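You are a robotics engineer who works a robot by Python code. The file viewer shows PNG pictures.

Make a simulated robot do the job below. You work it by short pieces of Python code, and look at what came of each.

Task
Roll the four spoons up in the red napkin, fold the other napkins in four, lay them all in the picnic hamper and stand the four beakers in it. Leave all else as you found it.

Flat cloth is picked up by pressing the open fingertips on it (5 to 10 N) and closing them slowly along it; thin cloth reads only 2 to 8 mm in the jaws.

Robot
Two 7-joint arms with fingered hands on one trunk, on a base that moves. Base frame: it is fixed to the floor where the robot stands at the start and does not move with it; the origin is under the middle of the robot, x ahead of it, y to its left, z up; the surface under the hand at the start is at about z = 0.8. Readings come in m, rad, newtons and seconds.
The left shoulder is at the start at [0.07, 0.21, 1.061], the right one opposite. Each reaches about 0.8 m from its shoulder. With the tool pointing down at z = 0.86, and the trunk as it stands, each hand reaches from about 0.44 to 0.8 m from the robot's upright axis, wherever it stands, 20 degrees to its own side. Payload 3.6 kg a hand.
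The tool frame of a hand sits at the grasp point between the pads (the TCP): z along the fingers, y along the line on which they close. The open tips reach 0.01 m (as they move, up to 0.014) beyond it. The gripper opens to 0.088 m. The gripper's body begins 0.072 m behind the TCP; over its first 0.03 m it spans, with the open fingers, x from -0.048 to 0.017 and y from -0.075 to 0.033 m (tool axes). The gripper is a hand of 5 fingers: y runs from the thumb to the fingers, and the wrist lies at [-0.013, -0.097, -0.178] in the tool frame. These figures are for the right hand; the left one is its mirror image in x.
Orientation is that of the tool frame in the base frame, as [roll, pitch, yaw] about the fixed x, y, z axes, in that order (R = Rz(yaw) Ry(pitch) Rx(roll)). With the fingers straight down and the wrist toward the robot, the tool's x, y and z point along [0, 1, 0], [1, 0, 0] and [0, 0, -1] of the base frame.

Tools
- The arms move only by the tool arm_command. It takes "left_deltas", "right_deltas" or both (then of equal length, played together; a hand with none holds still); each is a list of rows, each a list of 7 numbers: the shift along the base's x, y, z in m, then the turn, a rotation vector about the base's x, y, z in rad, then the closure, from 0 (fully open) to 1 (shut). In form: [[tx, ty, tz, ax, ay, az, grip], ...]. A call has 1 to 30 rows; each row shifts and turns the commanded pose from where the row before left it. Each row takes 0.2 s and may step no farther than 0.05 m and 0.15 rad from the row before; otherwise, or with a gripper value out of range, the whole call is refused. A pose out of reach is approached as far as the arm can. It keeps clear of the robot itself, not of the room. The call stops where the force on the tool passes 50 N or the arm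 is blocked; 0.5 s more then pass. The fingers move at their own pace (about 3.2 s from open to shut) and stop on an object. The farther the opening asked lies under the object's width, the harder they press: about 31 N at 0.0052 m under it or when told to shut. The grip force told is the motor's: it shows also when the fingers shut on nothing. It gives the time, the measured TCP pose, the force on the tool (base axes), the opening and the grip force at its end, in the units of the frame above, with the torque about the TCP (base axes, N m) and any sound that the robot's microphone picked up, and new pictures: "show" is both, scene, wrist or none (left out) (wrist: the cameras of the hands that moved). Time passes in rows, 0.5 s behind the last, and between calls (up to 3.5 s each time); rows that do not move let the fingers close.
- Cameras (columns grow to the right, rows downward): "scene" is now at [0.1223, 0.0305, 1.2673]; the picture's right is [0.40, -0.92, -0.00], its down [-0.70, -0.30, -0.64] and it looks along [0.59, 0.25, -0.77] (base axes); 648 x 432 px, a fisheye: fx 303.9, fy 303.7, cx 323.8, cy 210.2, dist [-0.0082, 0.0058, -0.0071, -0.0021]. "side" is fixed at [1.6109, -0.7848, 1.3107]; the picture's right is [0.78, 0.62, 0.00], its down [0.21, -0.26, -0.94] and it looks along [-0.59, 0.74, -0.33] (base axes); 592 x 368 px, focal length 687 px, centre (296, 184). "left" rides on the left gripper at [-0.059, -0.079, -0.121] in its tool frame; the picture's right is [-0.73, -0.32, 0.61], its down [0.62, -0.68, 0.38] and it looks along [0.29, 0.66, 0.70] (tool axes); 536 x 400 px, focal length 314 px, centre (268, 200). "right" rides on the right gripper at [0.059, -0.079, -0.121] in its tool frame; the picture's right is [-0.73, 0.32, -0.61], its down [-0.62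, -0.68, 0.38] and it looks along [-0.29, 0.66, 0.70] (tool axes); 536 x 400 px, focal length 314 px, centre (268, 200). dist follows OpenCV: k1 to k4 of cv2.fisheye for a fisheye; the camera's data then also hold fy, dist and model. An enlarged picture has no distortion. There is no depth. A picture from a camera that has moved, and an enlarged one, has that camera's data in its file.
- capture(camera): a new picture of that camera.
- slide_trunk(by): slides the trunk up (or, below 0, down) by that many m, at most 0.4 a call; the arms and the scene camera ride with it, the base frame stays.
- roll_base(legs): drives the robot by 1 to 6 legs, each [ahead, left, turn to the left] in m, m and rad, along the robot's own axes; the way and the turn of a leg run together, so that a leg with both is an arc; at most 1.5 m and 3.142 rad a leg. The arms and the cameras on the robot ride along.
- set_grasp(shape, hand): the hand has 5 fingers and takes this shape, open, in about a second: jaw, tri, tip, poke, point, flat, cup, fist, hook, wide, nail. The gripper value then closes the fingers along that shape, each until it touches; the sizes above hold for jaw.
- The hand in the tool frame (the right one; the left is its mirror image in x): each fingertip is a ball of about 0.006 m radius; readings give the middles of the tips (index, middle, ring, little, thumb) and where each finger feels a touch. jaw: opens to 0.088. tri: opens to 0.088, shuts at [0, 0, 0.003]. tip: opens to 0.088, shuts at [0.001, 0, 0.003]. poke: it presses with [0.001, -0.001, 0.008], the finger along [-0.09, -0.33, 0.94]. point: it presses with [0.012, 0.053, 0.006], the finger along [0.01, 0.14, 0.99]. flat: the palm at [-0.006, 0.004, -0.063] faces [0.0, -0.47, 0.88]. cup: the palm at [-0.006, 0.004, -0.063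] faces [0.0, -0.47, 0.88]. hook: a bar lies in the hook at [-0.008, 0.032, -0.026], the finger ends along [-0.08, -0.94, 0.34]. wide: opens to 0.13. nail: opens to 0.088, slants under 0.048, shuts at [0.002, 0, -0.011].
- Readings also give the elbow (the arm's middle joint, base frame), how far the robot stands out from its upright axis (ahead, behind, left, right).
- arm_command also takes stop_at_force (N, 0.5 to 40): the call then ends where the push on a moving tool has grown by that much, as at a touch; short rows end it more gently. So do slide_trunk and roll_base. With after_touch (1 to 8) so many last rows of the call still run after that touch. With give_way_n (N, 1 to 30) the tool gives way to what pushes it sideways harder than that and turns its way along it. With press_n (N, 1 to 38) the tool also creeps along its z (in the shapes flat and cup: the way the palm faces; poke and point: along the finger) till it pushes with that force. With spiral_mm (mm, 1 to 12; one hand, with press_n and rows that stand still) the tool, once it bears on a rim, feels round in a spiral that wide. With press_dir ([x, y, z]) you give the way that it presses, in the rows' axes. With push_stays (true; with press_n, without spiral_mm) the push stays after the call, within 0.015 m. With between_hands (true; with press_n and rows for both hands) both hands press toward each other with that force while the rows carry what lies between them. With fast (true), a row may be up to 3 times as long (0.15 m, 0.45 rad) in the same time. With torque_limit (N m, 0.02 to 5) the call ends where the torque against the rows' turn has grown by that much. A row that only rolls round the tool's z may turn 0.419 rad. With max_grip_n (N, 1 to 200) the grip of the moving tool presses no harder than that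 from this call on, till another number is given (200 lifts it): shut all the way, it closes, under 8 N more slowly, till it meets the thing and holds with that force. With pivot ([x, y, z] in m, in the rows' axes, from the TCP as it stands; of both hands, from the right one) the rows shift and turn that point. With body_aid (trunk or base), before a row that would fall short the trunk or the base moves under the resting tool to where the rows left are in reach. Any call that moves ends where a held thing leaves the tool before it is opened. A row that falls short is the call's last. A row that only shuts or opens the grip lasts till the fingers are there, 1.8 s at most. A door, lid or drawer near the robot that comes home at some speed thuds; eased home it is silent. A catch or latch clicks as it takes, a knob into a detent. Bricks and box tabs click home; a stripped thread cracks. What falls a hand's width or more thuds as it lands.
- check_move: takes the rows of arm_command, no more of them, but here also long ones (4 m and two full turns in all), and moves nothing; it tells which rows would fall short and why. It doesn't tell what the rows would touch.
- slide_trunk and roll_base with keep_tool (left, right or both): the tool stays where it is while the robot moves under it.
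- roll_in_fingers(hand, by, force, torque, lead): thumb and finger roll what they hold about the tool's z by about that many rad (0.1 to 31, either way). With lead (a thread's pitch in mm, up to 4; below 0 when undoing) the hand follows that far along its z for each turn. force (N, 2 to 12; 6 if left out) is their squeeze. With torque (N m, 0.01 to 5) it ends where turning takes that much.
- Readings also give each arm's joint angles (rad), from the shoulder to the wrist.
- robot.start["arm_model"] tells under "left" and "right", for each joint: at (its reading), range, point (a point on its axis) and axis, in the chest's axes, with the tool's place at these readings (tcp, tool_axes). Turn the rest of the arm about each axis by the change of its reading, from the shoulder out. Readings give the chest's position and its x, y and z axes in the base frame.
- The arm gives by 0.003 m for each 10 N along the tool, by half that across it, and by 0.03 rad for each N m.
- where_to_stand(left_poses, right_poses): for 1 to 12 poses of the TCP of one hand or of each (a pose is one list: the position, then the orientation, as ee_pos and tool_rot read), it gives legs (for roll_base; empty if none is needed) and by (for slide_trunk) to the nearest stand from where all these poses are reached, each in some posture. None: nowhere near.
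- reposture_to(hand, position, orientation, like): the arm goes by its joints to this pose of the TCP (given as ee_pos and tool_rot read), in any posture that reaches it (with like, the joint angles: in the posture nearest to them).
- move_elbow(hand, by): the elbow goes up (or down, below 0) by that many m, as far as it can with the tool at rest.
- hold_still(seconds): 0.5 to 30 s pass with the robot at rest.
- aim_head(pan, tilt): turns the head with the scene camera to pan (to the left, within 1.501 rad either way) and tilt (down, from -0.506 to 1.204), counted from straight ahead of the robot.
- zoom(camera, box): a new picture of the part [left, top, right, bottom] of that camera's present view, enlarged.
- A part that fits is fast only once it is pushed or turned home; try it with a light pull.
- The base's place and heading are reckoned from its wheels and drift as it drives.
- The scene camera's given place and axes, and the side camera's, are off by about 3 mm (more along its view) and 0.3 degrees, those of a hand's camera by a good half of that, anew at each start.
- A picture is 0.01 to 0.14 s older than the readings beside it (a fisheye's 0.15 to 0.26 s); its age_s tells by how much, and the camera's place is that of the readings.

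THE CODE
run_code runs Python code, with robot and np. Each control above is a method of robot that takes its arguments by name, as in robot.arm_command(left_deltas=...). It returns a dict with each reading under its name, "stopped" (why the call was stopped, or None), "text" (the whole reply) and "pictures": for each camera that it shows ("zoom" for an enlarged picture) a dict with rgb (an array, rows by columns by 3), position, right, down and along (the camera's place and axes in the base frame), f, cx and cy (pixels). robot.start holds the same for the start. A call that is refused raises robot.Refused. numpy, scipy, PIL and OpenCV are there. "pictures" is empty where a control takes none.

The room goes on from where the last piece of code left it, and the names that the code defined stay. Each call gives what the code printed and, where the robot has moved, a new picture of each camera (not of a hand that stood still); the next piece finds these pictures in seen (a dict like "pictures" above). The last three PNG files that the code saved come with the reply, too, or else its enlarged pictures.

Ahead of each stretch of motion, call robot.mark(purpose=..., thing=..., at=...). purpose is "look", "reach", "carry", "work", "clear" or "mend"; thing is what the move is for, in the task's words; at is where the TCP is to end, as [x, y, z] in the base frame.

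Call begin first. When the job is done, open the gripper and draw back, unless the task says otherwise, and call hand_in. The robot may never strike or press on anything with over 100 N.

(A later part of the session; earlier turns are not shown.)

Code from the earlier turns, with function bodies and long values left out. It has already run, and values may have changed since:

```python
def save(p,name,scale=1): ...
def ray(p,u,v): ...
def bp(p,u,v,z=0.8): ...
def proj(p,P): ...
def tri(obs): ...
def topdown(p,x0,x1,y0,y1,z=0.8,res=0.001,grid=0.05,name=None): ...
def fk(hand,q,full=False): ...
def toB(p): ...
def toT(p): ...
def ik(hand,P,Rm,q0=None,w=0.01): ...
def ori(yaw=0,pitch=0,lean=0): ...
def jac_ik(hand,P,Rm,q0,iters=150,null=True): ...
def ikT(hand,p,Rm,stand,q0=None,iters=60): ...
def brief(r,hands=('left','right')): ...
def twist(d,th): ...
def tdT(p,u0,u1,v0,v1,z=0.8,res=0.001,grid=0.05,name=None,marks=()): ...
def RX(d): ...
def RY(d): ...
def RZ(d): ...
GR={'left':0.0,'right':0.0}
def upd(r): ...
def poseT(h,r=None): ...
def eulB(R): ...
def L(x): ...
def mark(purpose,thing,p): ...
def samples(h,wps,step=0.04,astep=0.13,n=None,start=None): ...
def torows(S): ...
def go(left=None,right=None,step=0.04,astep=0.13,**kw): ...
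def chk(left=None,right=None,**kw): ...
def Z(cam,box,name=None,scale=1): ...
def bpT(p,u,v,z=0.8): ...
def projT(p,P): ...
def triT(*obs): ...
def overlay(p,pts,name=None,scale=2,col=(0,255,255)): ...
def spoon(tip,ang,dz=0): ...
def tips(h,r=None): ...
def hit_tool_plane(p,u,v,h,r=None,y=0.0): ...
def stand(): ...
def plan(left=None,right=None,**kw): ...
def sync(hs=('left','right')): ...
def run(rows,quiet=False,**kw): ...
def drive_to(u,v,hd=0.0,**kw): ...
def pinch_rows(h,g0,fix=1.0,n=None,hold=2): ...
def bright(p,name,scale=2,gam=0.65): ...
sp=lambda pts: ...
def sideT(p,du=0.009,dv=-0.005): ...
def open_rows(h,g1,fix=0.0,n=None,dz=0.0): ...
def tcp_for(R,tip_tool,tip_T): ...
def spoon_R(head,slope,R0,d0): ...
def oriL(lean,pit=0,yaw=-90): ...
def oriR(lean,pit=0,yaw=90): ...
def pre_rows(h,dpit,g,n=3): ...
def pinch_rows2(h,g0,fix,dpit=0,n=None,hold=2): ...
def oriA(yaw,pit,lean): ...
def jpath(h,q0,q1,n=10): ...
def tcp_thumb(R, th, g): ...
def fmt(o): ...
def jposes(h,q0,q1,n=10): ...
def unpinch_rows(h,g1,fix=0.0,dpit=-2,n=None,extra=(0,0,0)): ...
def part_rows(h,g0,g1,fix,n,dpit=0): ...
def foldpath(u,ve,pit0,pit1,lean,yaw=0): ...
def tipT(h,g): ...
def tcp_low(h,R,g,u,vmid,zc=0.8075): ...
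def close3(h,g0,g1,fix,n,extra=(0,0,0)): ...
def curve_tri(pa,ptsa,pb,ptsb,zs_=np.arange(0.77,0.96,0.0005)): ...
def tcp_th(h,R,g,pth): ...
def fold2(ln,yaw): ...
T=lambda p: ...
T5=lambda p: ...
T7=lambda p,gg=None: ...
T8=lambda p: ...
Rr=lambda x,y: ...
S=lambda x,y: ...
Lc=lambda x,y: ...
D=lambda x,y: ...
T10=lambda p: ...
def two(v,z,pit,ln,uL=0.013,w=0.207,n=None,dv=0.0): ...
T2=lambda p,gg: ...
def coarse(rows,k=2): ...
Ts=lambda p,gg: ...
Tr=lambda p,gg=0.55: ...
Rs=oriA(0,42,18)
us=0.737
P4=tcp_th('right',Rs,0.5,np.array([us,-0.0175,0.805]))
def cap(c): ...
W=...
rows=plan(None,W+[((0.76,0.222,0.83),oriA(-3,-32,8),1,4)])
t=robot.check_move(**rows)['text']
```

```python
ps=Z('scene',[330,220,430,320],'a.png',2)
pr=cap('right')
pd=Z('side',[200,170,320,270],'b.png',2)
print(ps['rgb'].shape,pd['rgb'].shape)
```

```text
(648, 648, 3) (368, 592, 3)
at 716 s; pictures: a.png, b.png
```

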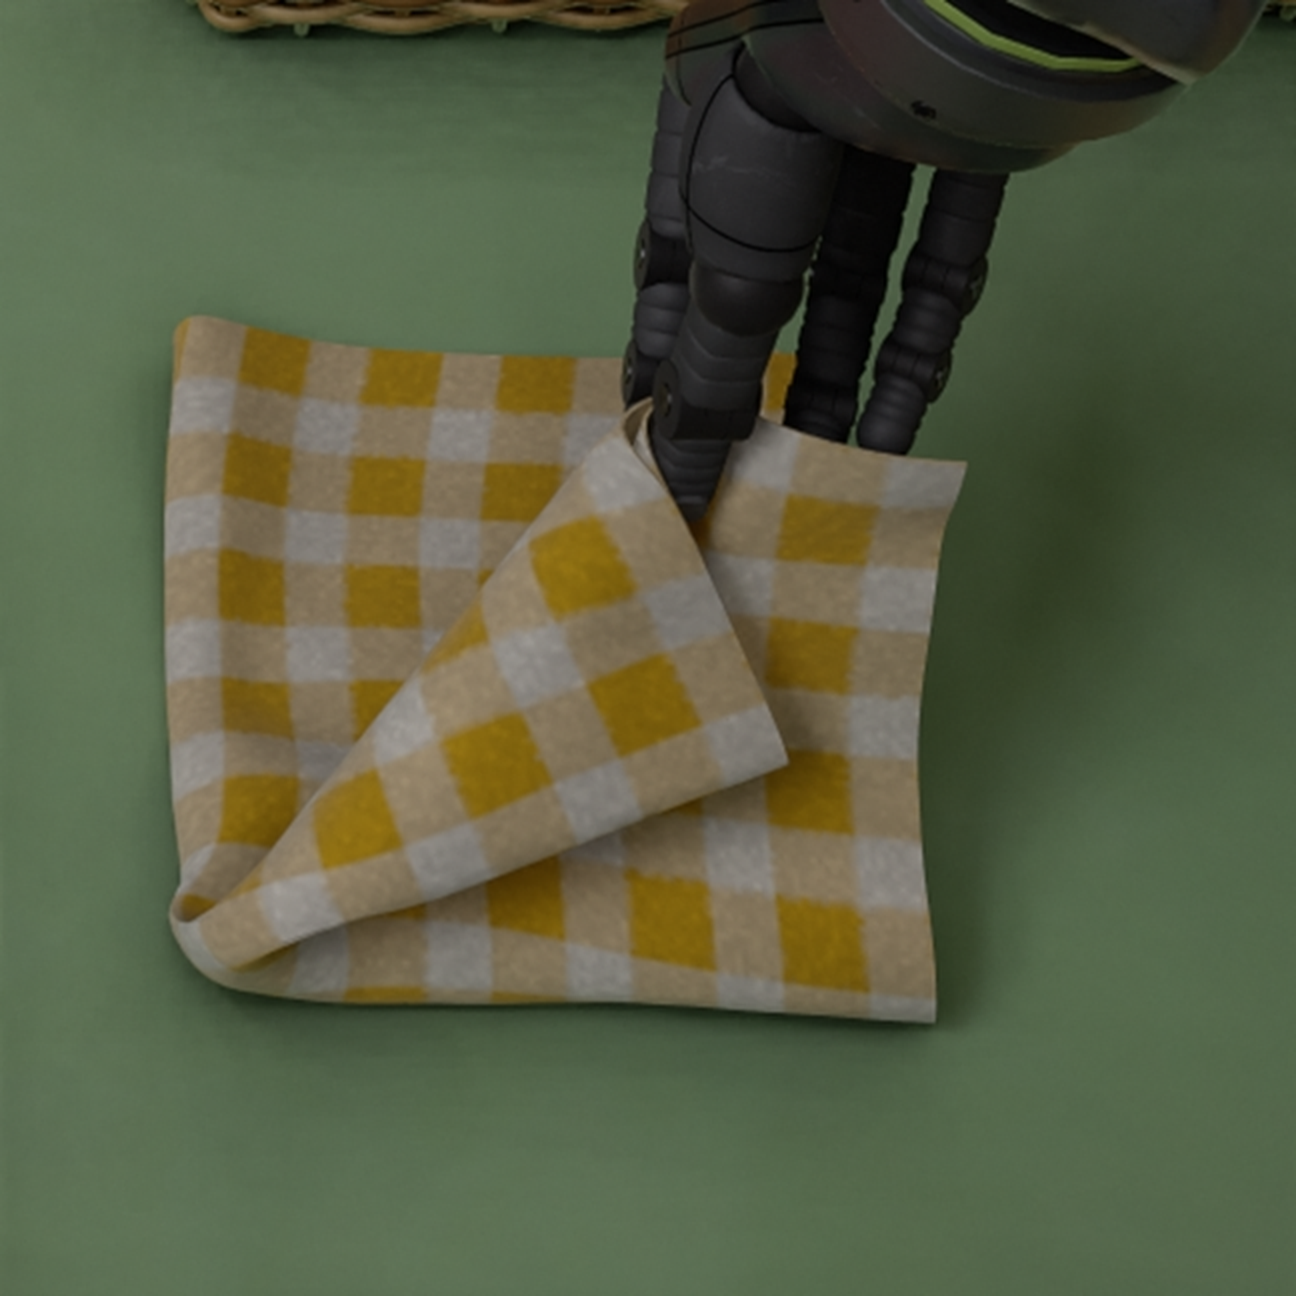

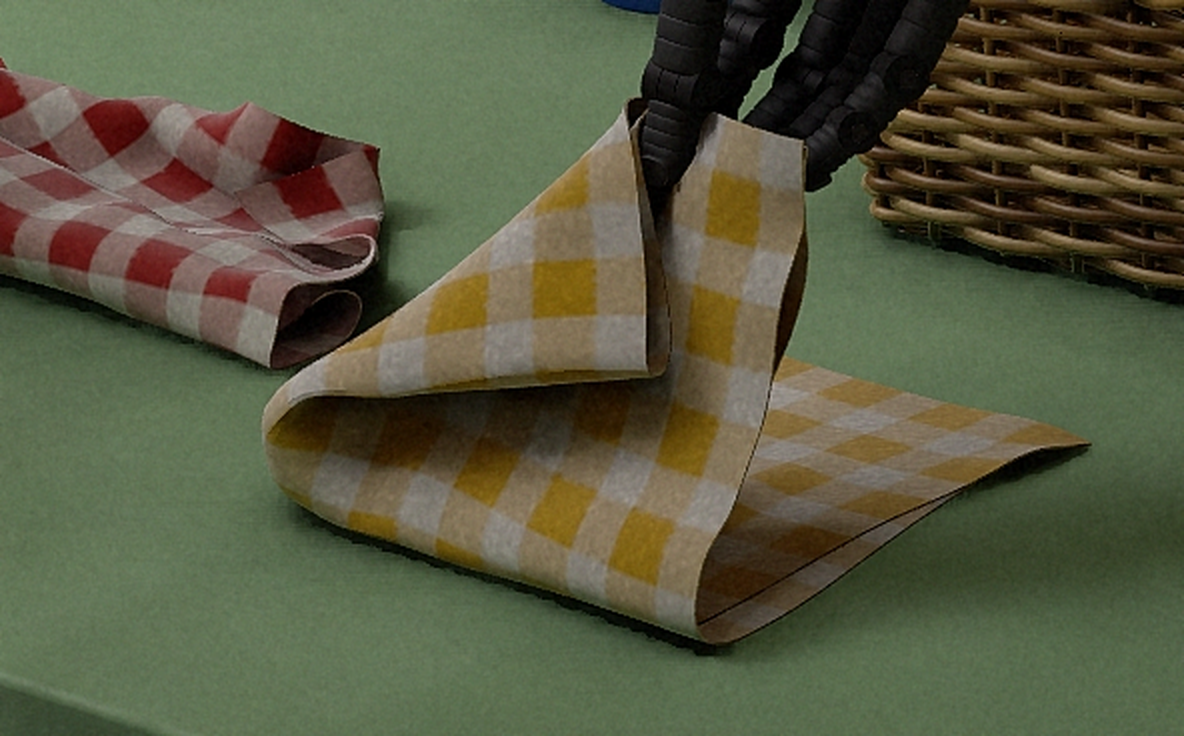

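```python
print('corner',triT((ps,786/2,763/2),(pr,470/2,668/2)), triT((ps,786/2,763/2),(pd,650/2,374/2)))
print('hinge top',triT((ps,625/2,420/2),(pr,468/2,505/2)), triT((ps,625/2,420/2),(pd,627/2,108/2)))
print('hinge low',triT((ps,172/2,915/2),(pr,128/2,550/2)), triT((ps,172/2,915/2),(pd,265/2,425/2)))
print('fold right',triT((ps,935/2,1020/2),(pr,490/2,737/2)), triT((ps,935/2,1020/2),(pd,700/2,630/2)))
print('far left',triT((ps,185/2,322/2),(pr,397/2,196/2)))
print('thumb',triT((ps,690/2,505/2),(pd,662/2,175/2)),tips('right')[4])
```

```text
corner (array([0.771, 0.114, 0.853]), array([0., 0.])) (array([0.768, 0.107, 0.865]), array([0., 0.]))
hinge top (array([0.74 , 0.153, 0.904]), array([0.001, 0.001])) (array([0.737, 0.145, 0.914]), array([0.001, 0.001]))
hinge low (array([0.664, 0.098, 0.825]), array([0.003, 0.003])) (array([0.661, 0.096, 0.831]), array([0., 0.]))
fold right (array([0.803, 0.089, 0.805]), array([0., 0.])) (array([0.799, 0.083, 0.818]), array([0., 0.]))
far left (array([0.672, 0.249, 0.806]), array([0., 0.]))
thumb (array([0.75 , 0.138, 0.901]), array([0.001, 0.001])) [0.751 0.15  0.895]
at 716 s; pictures: none, as the robot has not moved
```

```python
mark('mend','yellow napkin',(0.728,0.07,0.828))
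Rp=oriA(10,35,-20)
WL=[((0.58,0.045,0.885),oriA(10,22,-18),0.7,6),((0.70,0.045,0.845),Rp,1.0,5),((0.728,0.068,0.828),Rp,1.0,2)]
WL2=[((0.731,0.098,0.83),Rp,1,3),((0.727,0.118,0.855),Rp,1,3),((0.712,0.15,0.868),oriA(15,28,-22),1,4),((0.69,0.19,0.858),oriA(15,18,-22),1,4),((0.668,0.225,0.85),oriA(15,10,-22),1,3)]
WR2=[(None,None,1,6),((0.757,0.19,0.875),oriA(-3,-30,14),1,4),((0.76,0.218,0.845),oriA(-3,-32,14),1,4),(None,None,1,3)]
rows=plan(WL+WL2,[(None,None,1,13)]+WR2);t=robot.check_move(**rows)['text'];print(t[:600])
if t.startswith('every'):
    r=go(left=WL)
    print(tips('left'))
    bright(cap('left'),'a.png',2,0.7)
    pd=Z('side',[180,170,320,280],'b.png',2)
```

```text
every row is in reach
left fingertips at the last pose, as now bent (base frame): [[0.784, 0.17, 0.856], [0.771, 0.168, 0.851], [0.757, 0.163, 0.848], [0.743, 0.158, 0.854], [0.804, 0.101, 0.842]]
right fingertips at the last pose, as now bent (base frame): [[0.878, 0.138, 0.84], [0.89, 0.134, 0.838], [0.905, 0.132, 0.841], [0.919, 0.139, 0.845], [0.882, 0.13, 0.845]]
t 719.9 stopped None base [0.7915, -0.4464, 1.663] chest z 1.2117
  left T [0.728 0.068 0.828] F [2.7, 0.2, 0.6] w 0.0 g 3.0 q [0.079, 0.031, -1.115, 1.663, -1.119, -1.063, 1.59] elb [ 0.42 -0.25  0.91]
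  > left joints allow a turn about the tool's z of: [2.618, -0.349]
[[0.734 0.073 0.827]
 [0.72  0.072 0.824]
 [0.706 0.07  0.823]
 [0.691 0.066 0.829]
 [0.729 0.066 0.823]]
at 721 s; pictures: scene, left, side, a.png, b.png
```

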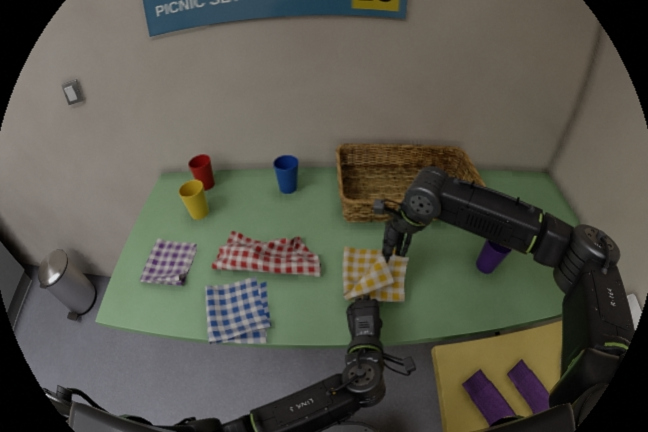

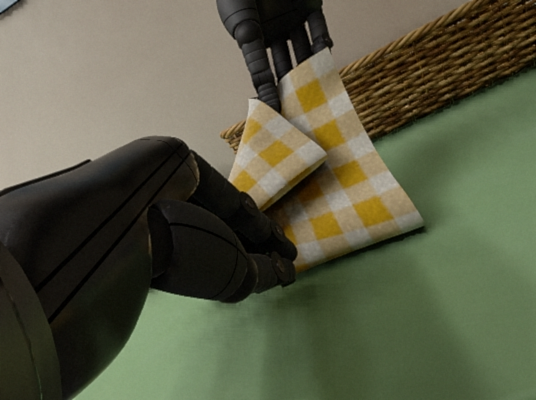

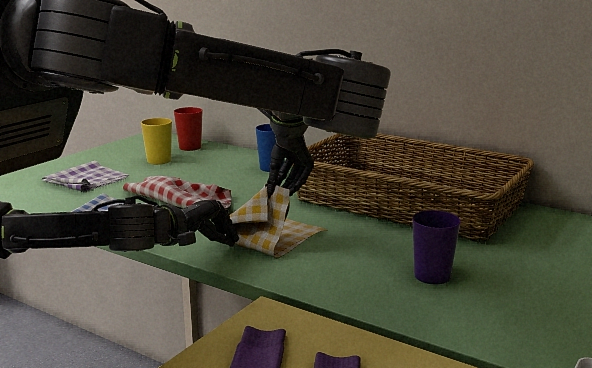

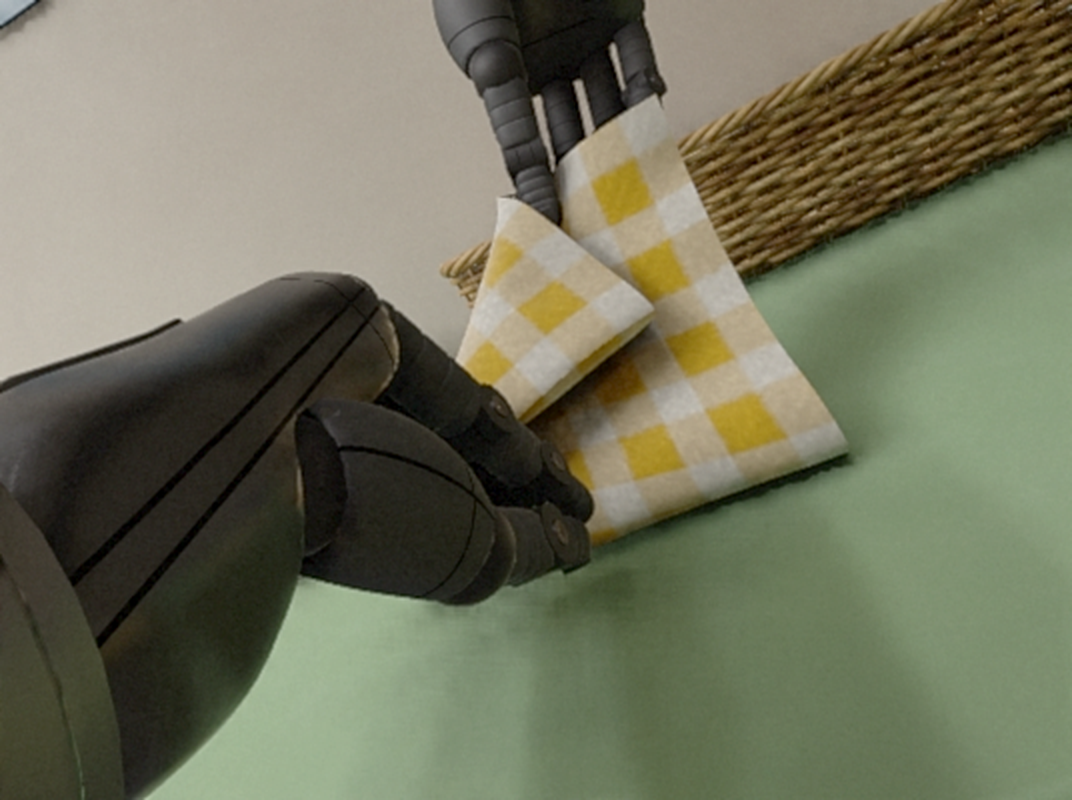

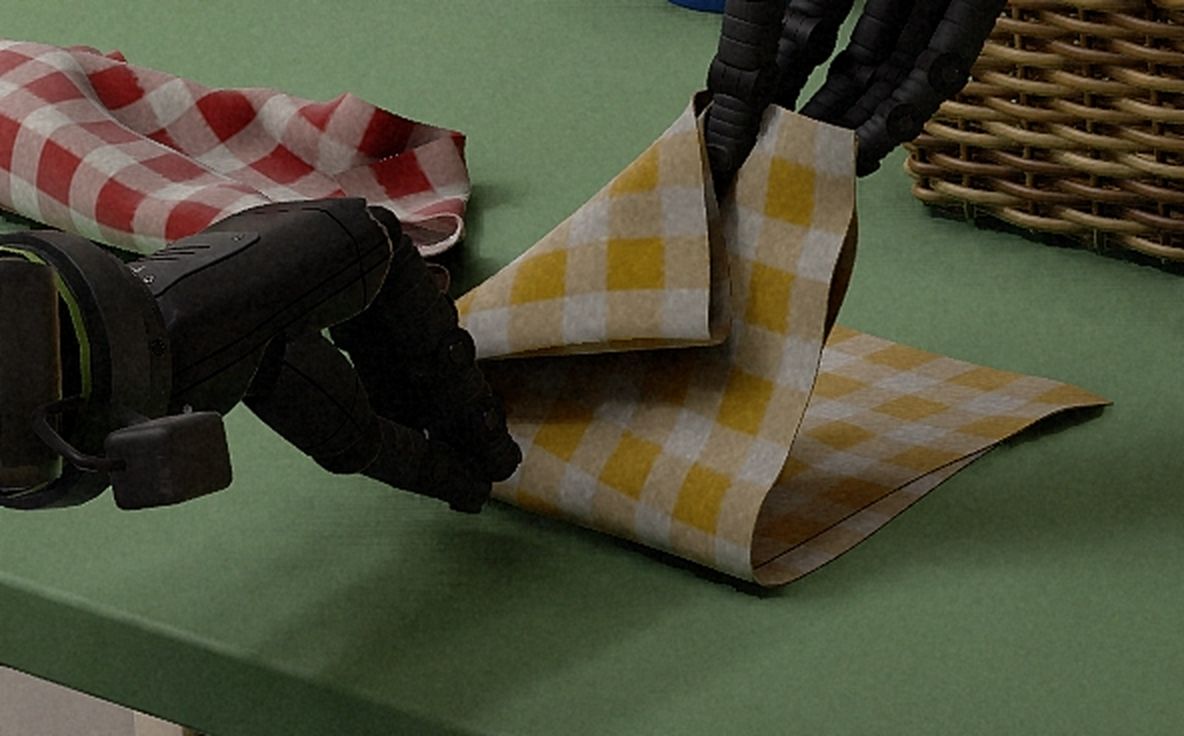

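```python
Rq=oriA(10,56,-24)
g=0.1
T=lambda p,R=Rq,g=g: tcp_th('left',R,g,np.array(p))
R1=oriA(10,48,-22)
WL=[(T((0.73,0.06,0.827),R1,0.55),R1,0.55,7),(T((0.734,0.07,0.826)),Rq,g,7),(T((0.741,0.112,0.827)),Rq,g,4),(T((0.735,0.114,0.862)),Rq,g,4)]
rows=plan(WL,None);t=robot.check_move(**rows)['text'];print(t[:600])
if t.startswith('every'):
    mark('mend','yellow napkin',tuple(WL[-1][0]))
    r=go(left=WL)
    print(tips('left'))
    bright(cap('left'),'a.png',2,0.7)
    pd=Z('side',[180,170,320,280],'b.png',2)
```

```text
every row is in reach
left fingertips at the last pose, as now bent (base frame): [[0.866, 0.058, 0.903], [0.852, 0.058, 0.899], [0.838, 0.057, 0.898], [0.824, 0.05, 0.902], [0.862, 0.053, 0.895]]
t 727.7 stopped None base [0.7915, -0.4464, 1.663] chest z 1.2117
  left T [0.73  0.138 0.901] F [3.7, 1.6, 0.9] w 0.0805 g 0.1 q [0.267, 0.056, -1.138, 1.574, -1.375, -0.976, 1.782] elb [ 0.42 -0.19  0.92]
  > left joints allow a turn about the tool's z of: [2.793, -0.349]
[[0.732 0.164 0.936]
 [0.72  0.167 0.935]
 [0.705 0.169 0.933]
 [0.688 0.158 0.936]
 [0.736 0.114 0.861]]
at 728 s; pictures: scene, left, side, a.png, b.png
```

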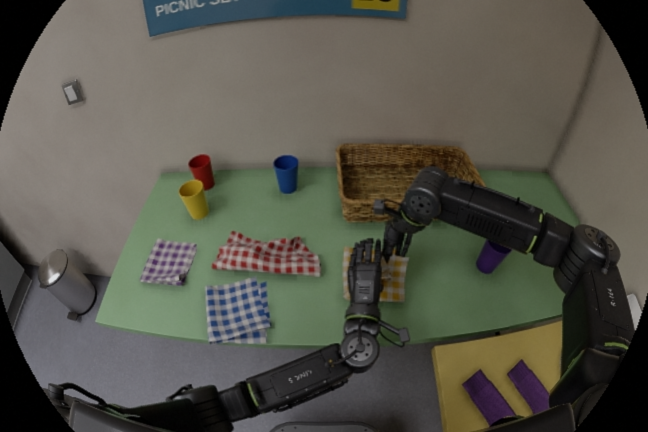

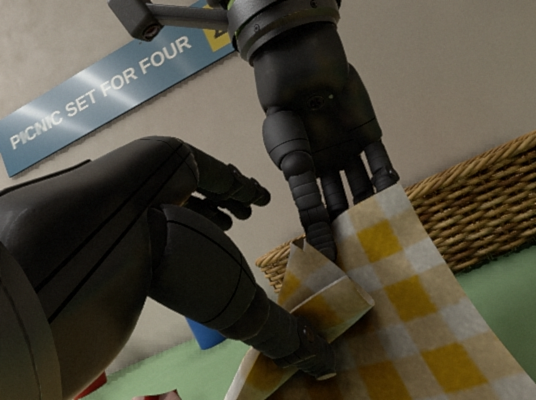

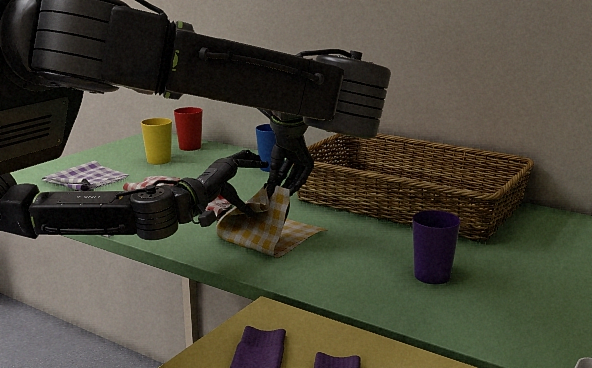

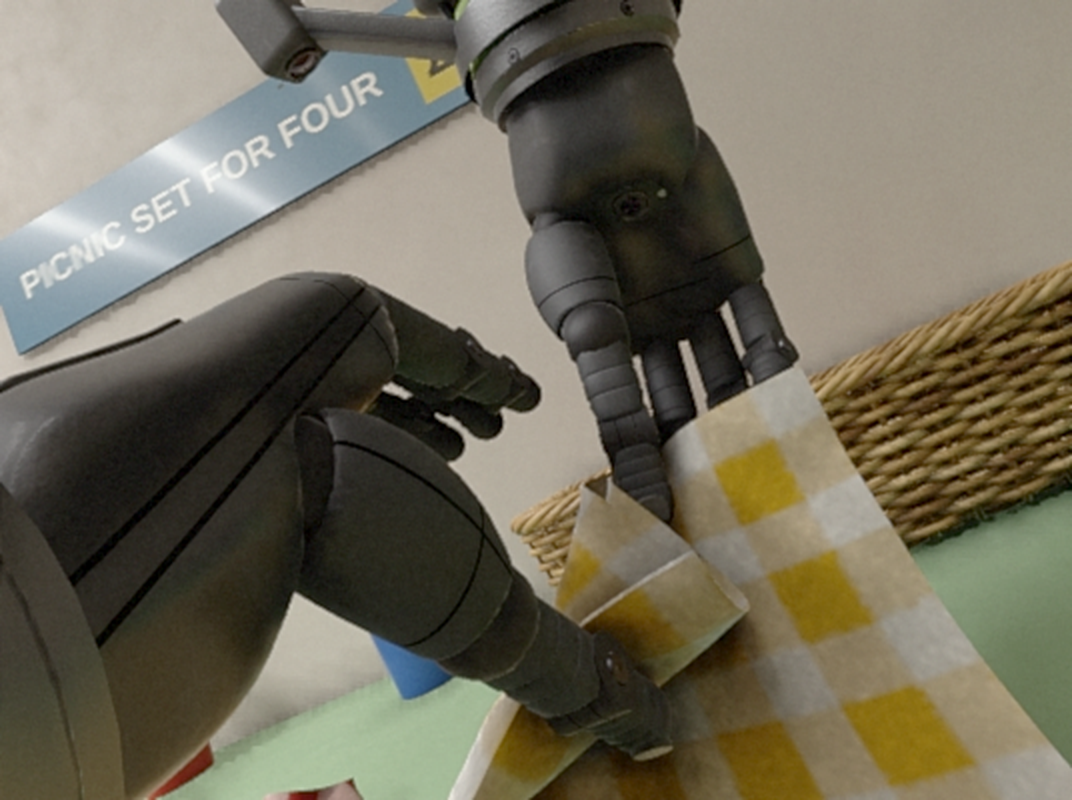

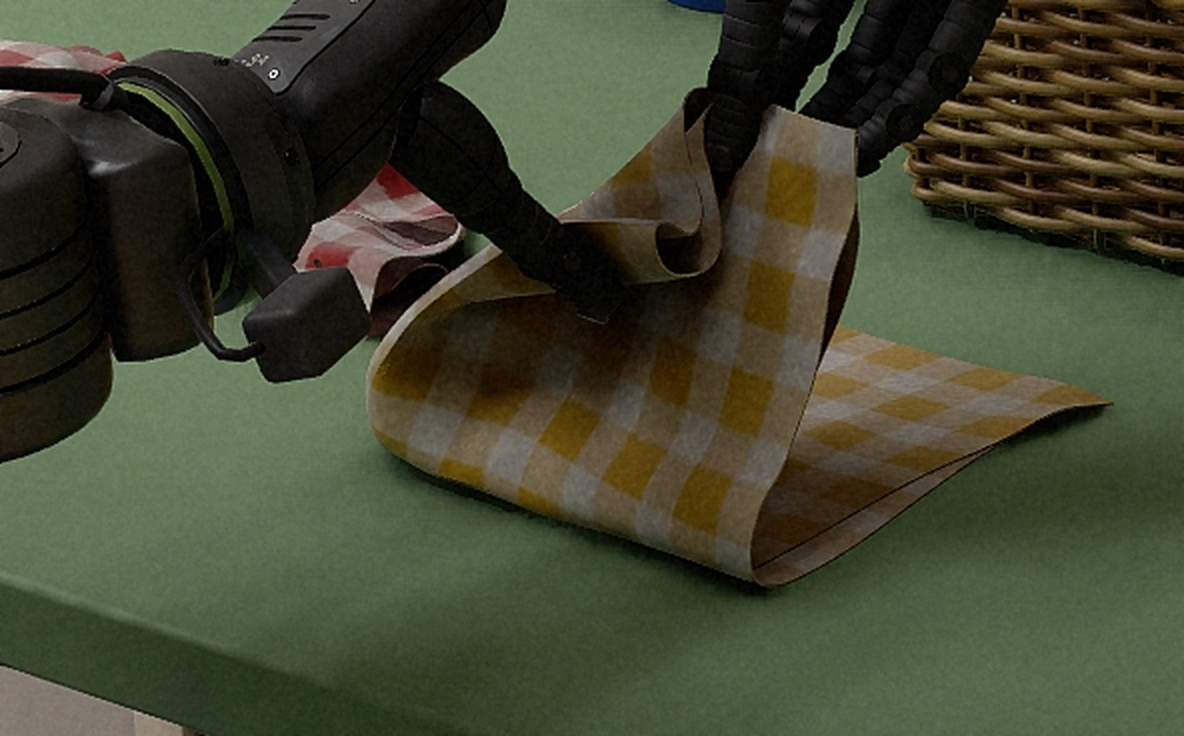

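```python
Rq2=oriA(12,50,-26)
WL=[(T((0.727,0.117,0.885)),Rq,g,3),(T((0.706,0.137,0.902),Rq2),Rq2,g,3),(T((0.682,0.158,0.895),Rq2),Rq2,g,3)]
rows=plan(WL,None);t=robot.check_move(**rows)['text'];print(t[:600])
if t.startswith('every'):
    mark('mend','yellow napkin',tuple(WL[-1][0]))
    r=go(left=WL)
    print(tips('left'))
    bright(cap('right'),'a.png',2,0.7)
    pd=Z('side',[180,160,320,270],'b.png',2)
```

```text
every row is in reach
left fingertips at the last pose, as now bent (base frame): [[0.799, 0.125, 0.964], [0.785, 0.126, 0.962], [0.771, 0.126, 0.96], [0.756, 0.114, 0.964], [0.811, 0.069, 0.895]]
t 729.9 stopped None base [0.7915, -0.4464, 1.663] chest z 1.2114
  left T [0.676 0.186 0.931] F [3.8, 1.4, 1.5] w 0.0805 g 0.1 q [0.319, 0.161, -0.984, 1.738, -1.044, -0.89, 1.59] elb [ 0.38 -0.17  0.92]
  > left joints allow a turn about the tool's z of: [2.618, -0.524]
[[0.675 0.216 0.964]
 [0.663 0.219 0.962]
 [0.649 0.22  0.96 ]
 [0.631 0.209 0.963]
 [0.683 0.158 0.895]]
at 730 s; pictures: scene, left, side, a.png, b.png
```

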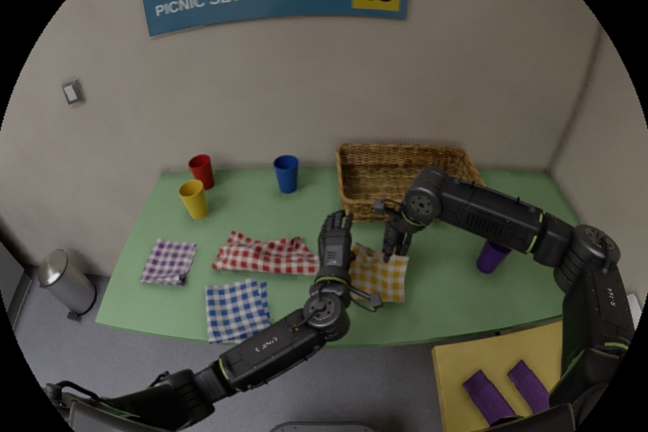

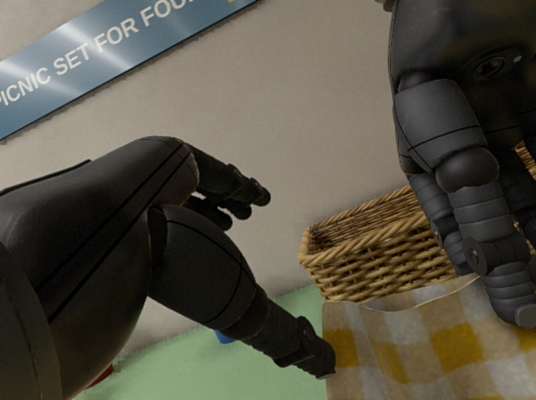

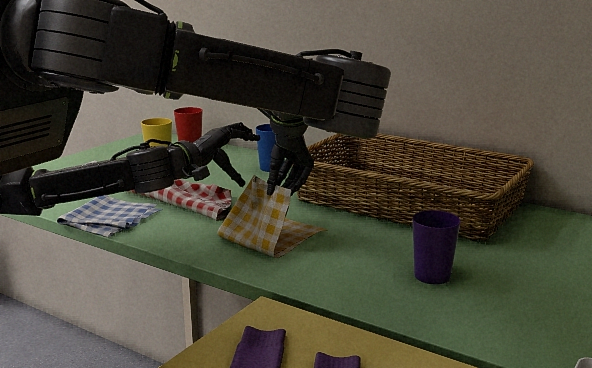

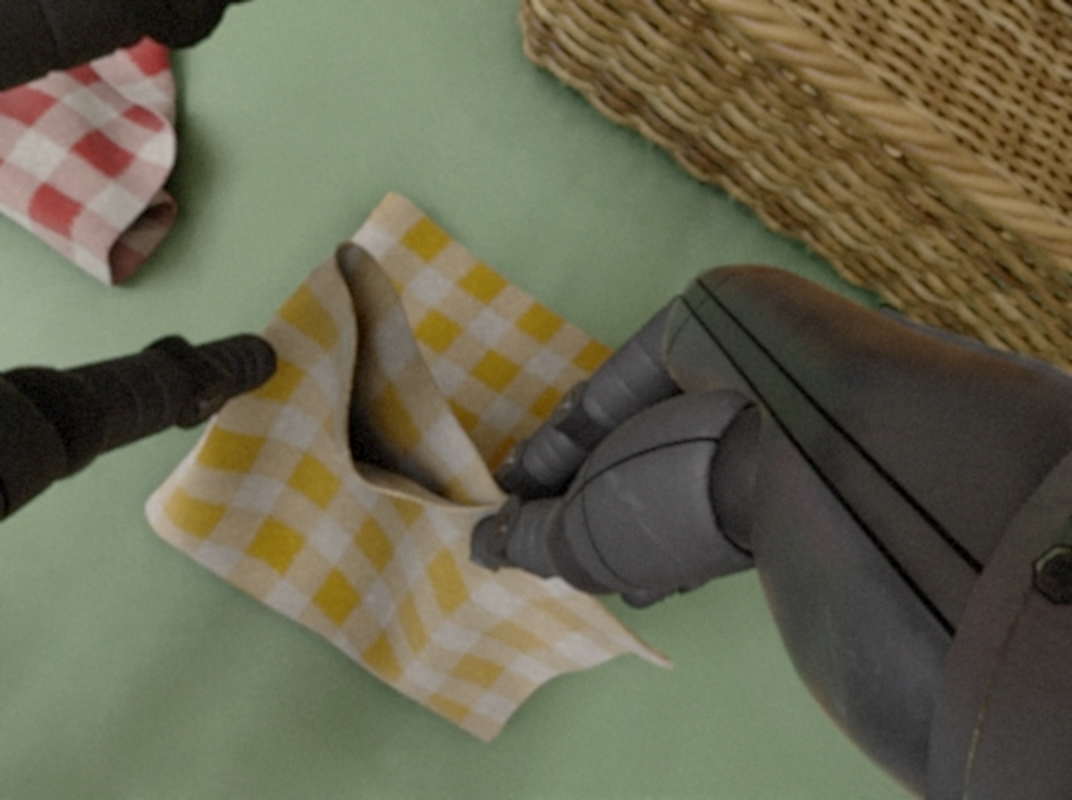

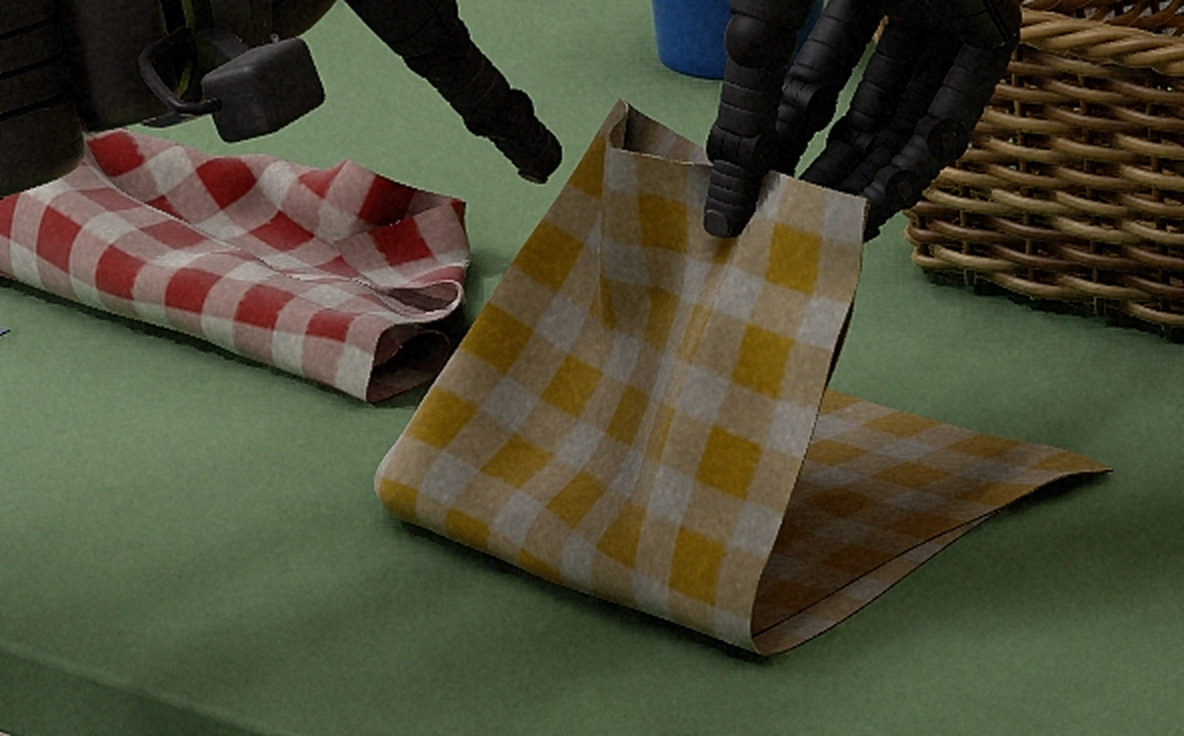

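```python
mark('work','yellow napkin',(0.76,0.222,0.829))
WL=[((0.61,0.15,0.945),oriA(12,35,-22),0.1,4),((0.52,0.09,0.935),oriA(12,15,-16),0.15,4)]
WR=[((0.757,0.19,0.872),oriA(-3,-30,8),1,4),((0.76,0.221,0.83),oriA(-3,-32,6),1,4)]
rows=plan(WL,WR);t=robot.check_move(**rows)['text'];print(t[:100])
if t.startswith('every'):
    r=go(left=WL,right=WR)
    bright(cap('right'),'a.png',2,0.7)
    pd=Z('side',[190,180,350,280],'b.png',2)
```

```text
every row is in reach
left fingertips at the last pose, as now bent (base frame): [[0.649, 0.029, 0.
t 732.5 stopped None base [0.7915, -0.4464, 1.663] chest z 1.2118
  left T [0.52  0.09  0.935] F [1.9, 0.0, 0.3] w 0.0742 g 0.1 q [-0.007, 0.232, -0.457, 2.384, -0.194, -1.412, 0.775] elb [ 0.35 -0.26  0.91]
  right T [0.76  0.222 0.83 ] F [1.1, 1.7, -1.0] w 0.0 g 9.3 q [1.222, 0.461, -1.552, 1.08, 1.361, -1.18, 0.756] elb [ 0.94 -0.01  1.11]
  > left joints allow a turn about the tool's z of: [5.585, 0.0]
  > right joints allow a turn about the tool's z of: [0.873, -1.047]
at 732 s; pictures: scene, right, left, side, a.png, b.png
```

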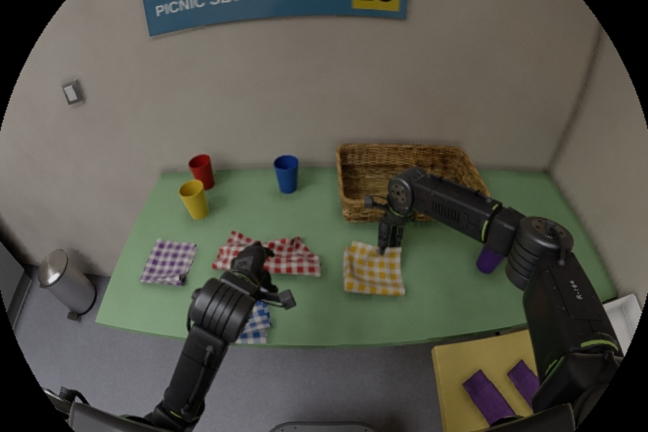

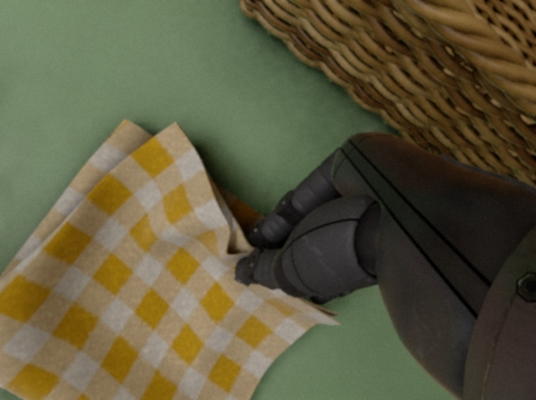

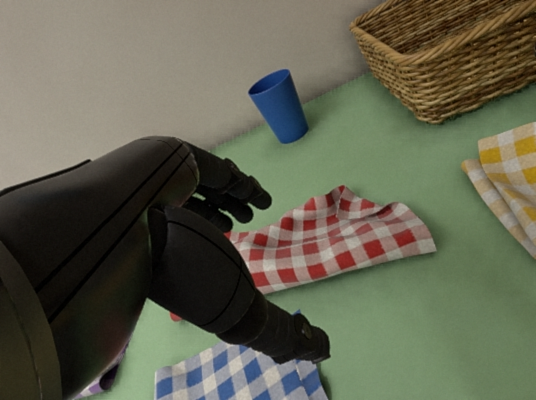

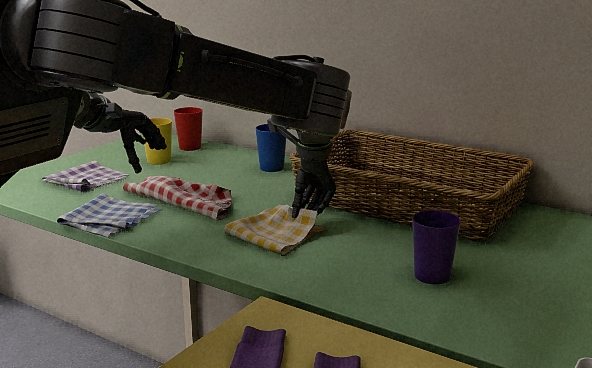

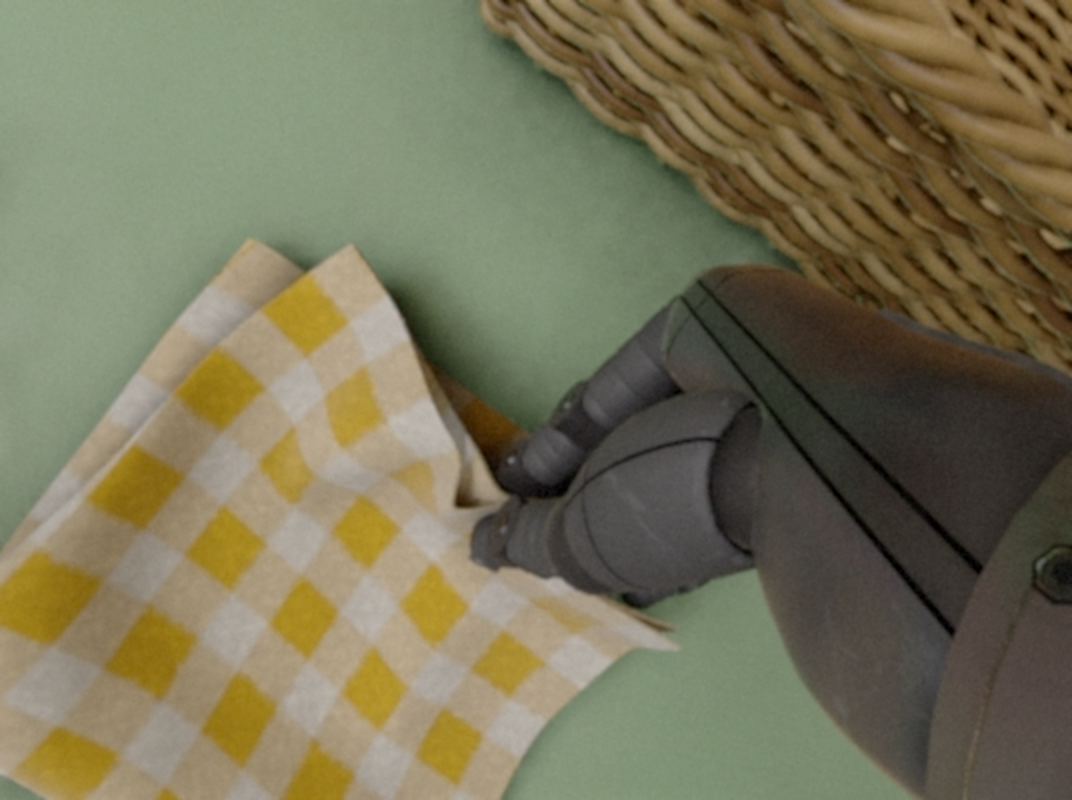

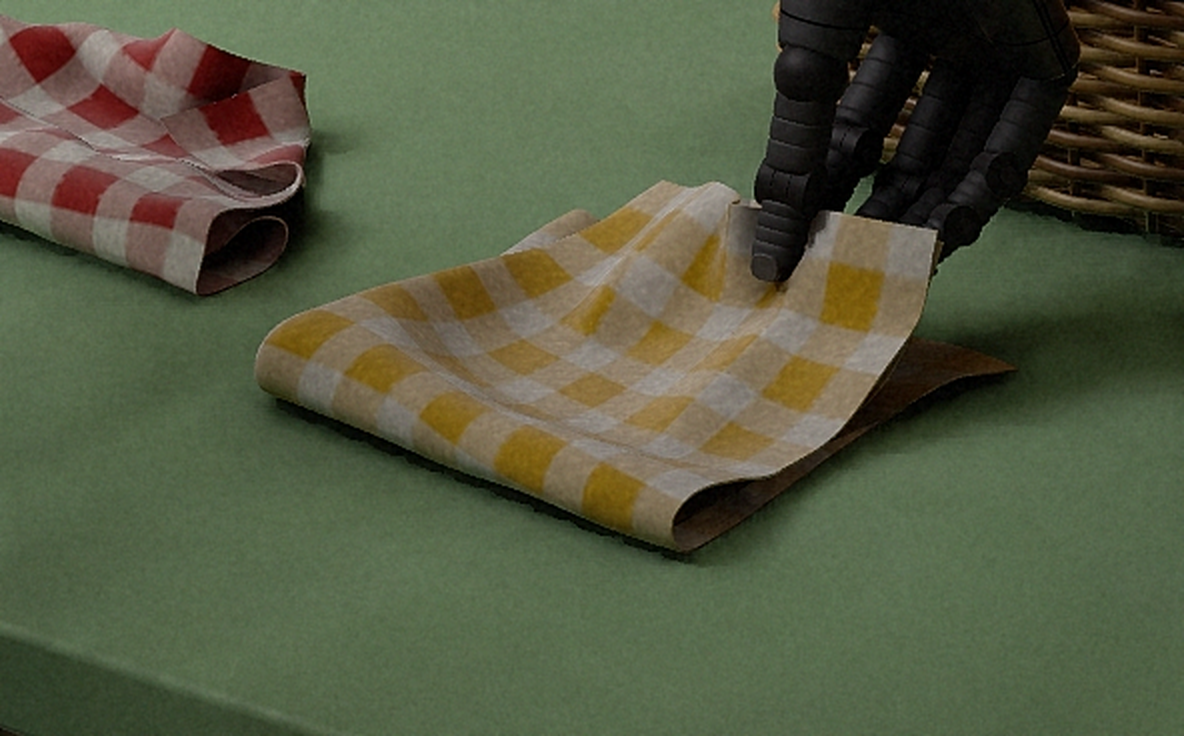

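```python
mark('clear','yellow napkin',(0.755,0.235,0.885))
WR=[((0.757,0.221,0.829),oriA(-2,-32,6),1,1),((0.757,0.223,0.835),oriA(-2,-30,6),0.75,4),((0.757,0.249,0.84),oriA(-2,-14,6),0.75,3),((0.755,0.24,0.89),oriA(0,-6,8),0.6,3)]
r=go(right=WR)
p=Z('scene',[300,215,480,365],'a.png',1)
tdT(p,0.58,0.9,-0.03,0.3,z=0.806,res=0.0004,grid=0.02,name='a.png')
pd=Z('side',[190,180,350,280],'b.png',2)
```

```text
t 735.3 stopped None base [0.7915, -0.4464, 1.663] chest z 1.2126
  right T [0.755 0.24  0.889] F [0.5, 0.4, -1.6] w 0.0348 g 0.1 q [1.269, 0.684, -1.573, 1.566, 0.918, -0.97, 1.122] elb [ 1.   -0.04  1.14]
  > right joints allow a turn about the tool's z of: [1.571, -1.745]
at 735 s; pictures: scene, right, side, a.png, b.png
```

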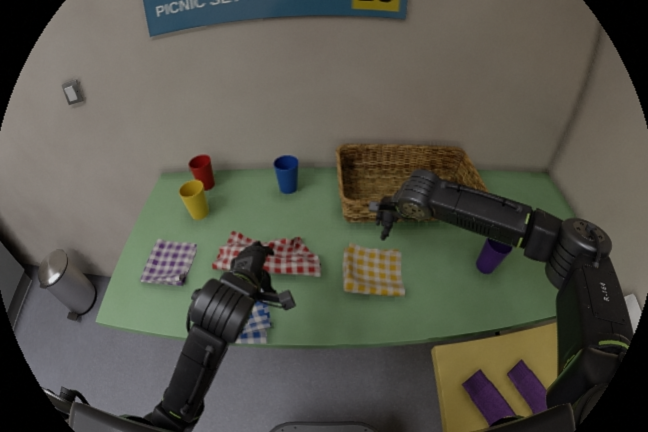

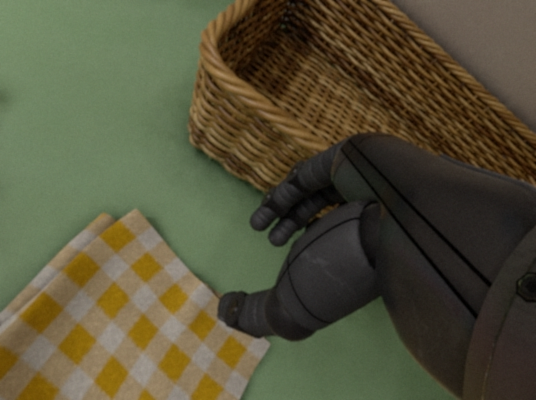

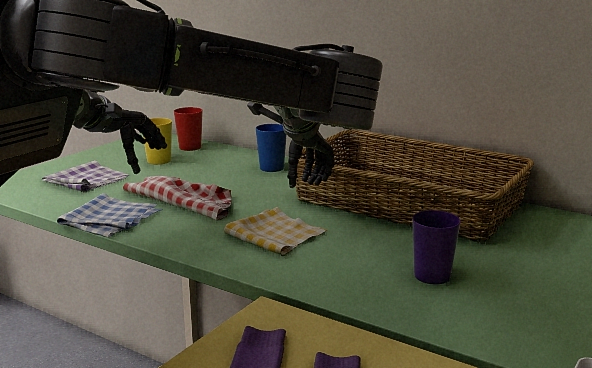

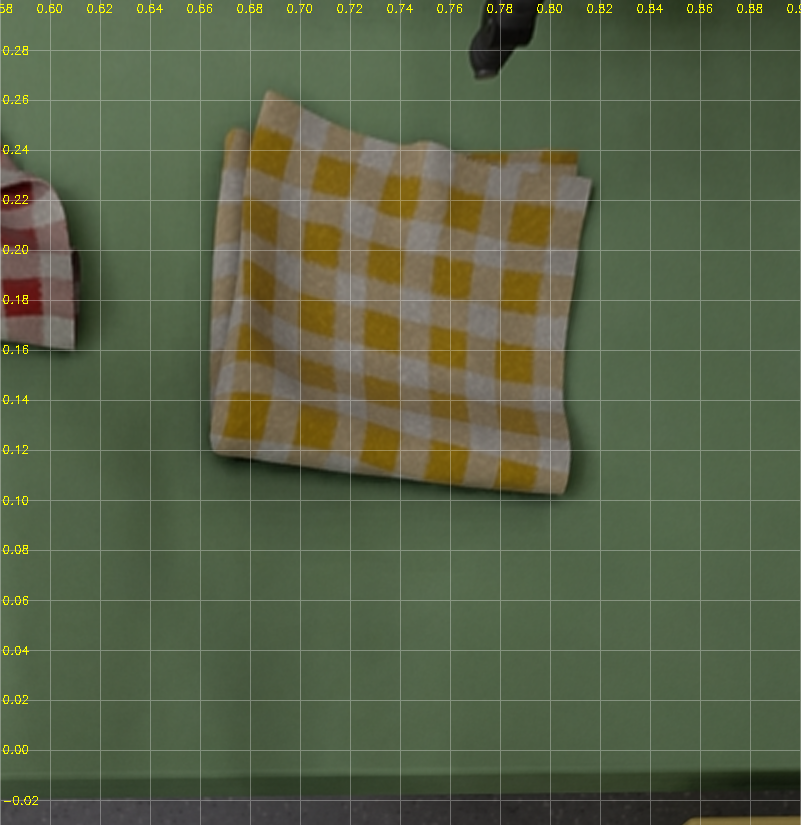

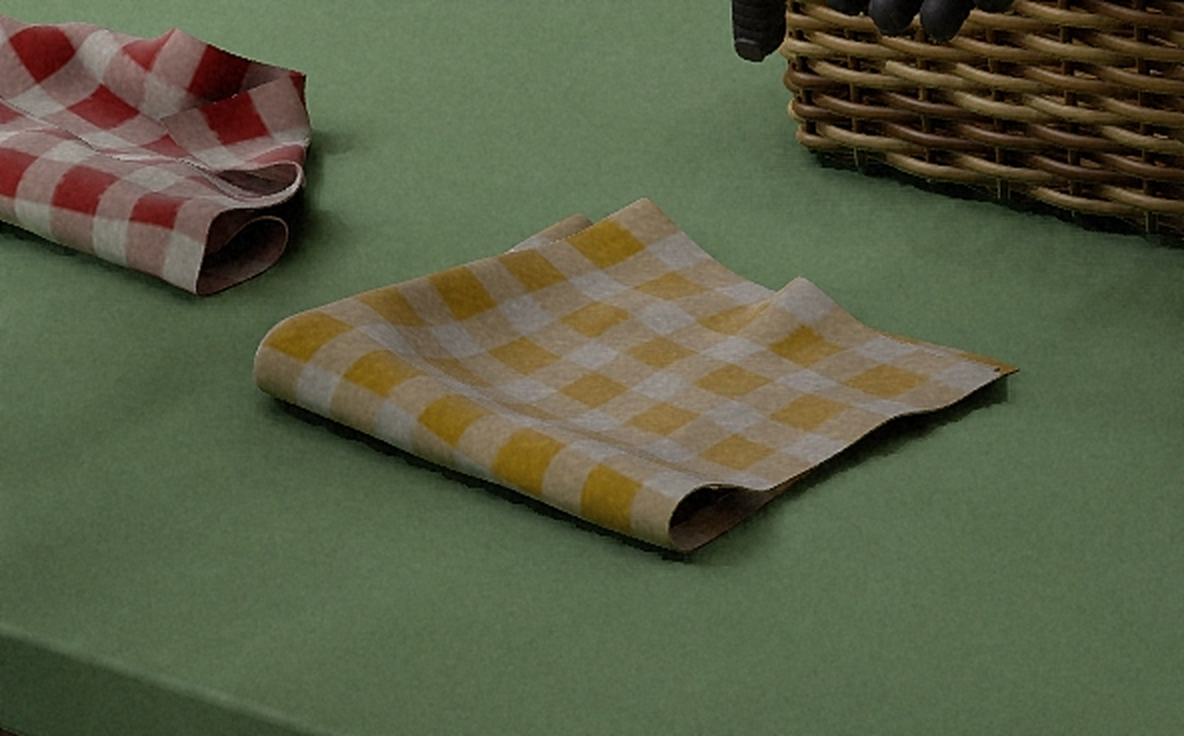

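```python
pd=Z('side',[30,150,190,250],'a.png',2)
p=Z('scene',[120,220,220,300],'b.png',1)
tdT(p,0.08,0.32,0.08,0.32,z=0.806,res=0.0004,grid=0.02,name='b.png')
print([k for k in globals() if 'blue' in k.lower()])
```

```text
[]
at 735 s; pictures: a.png, b.png
```

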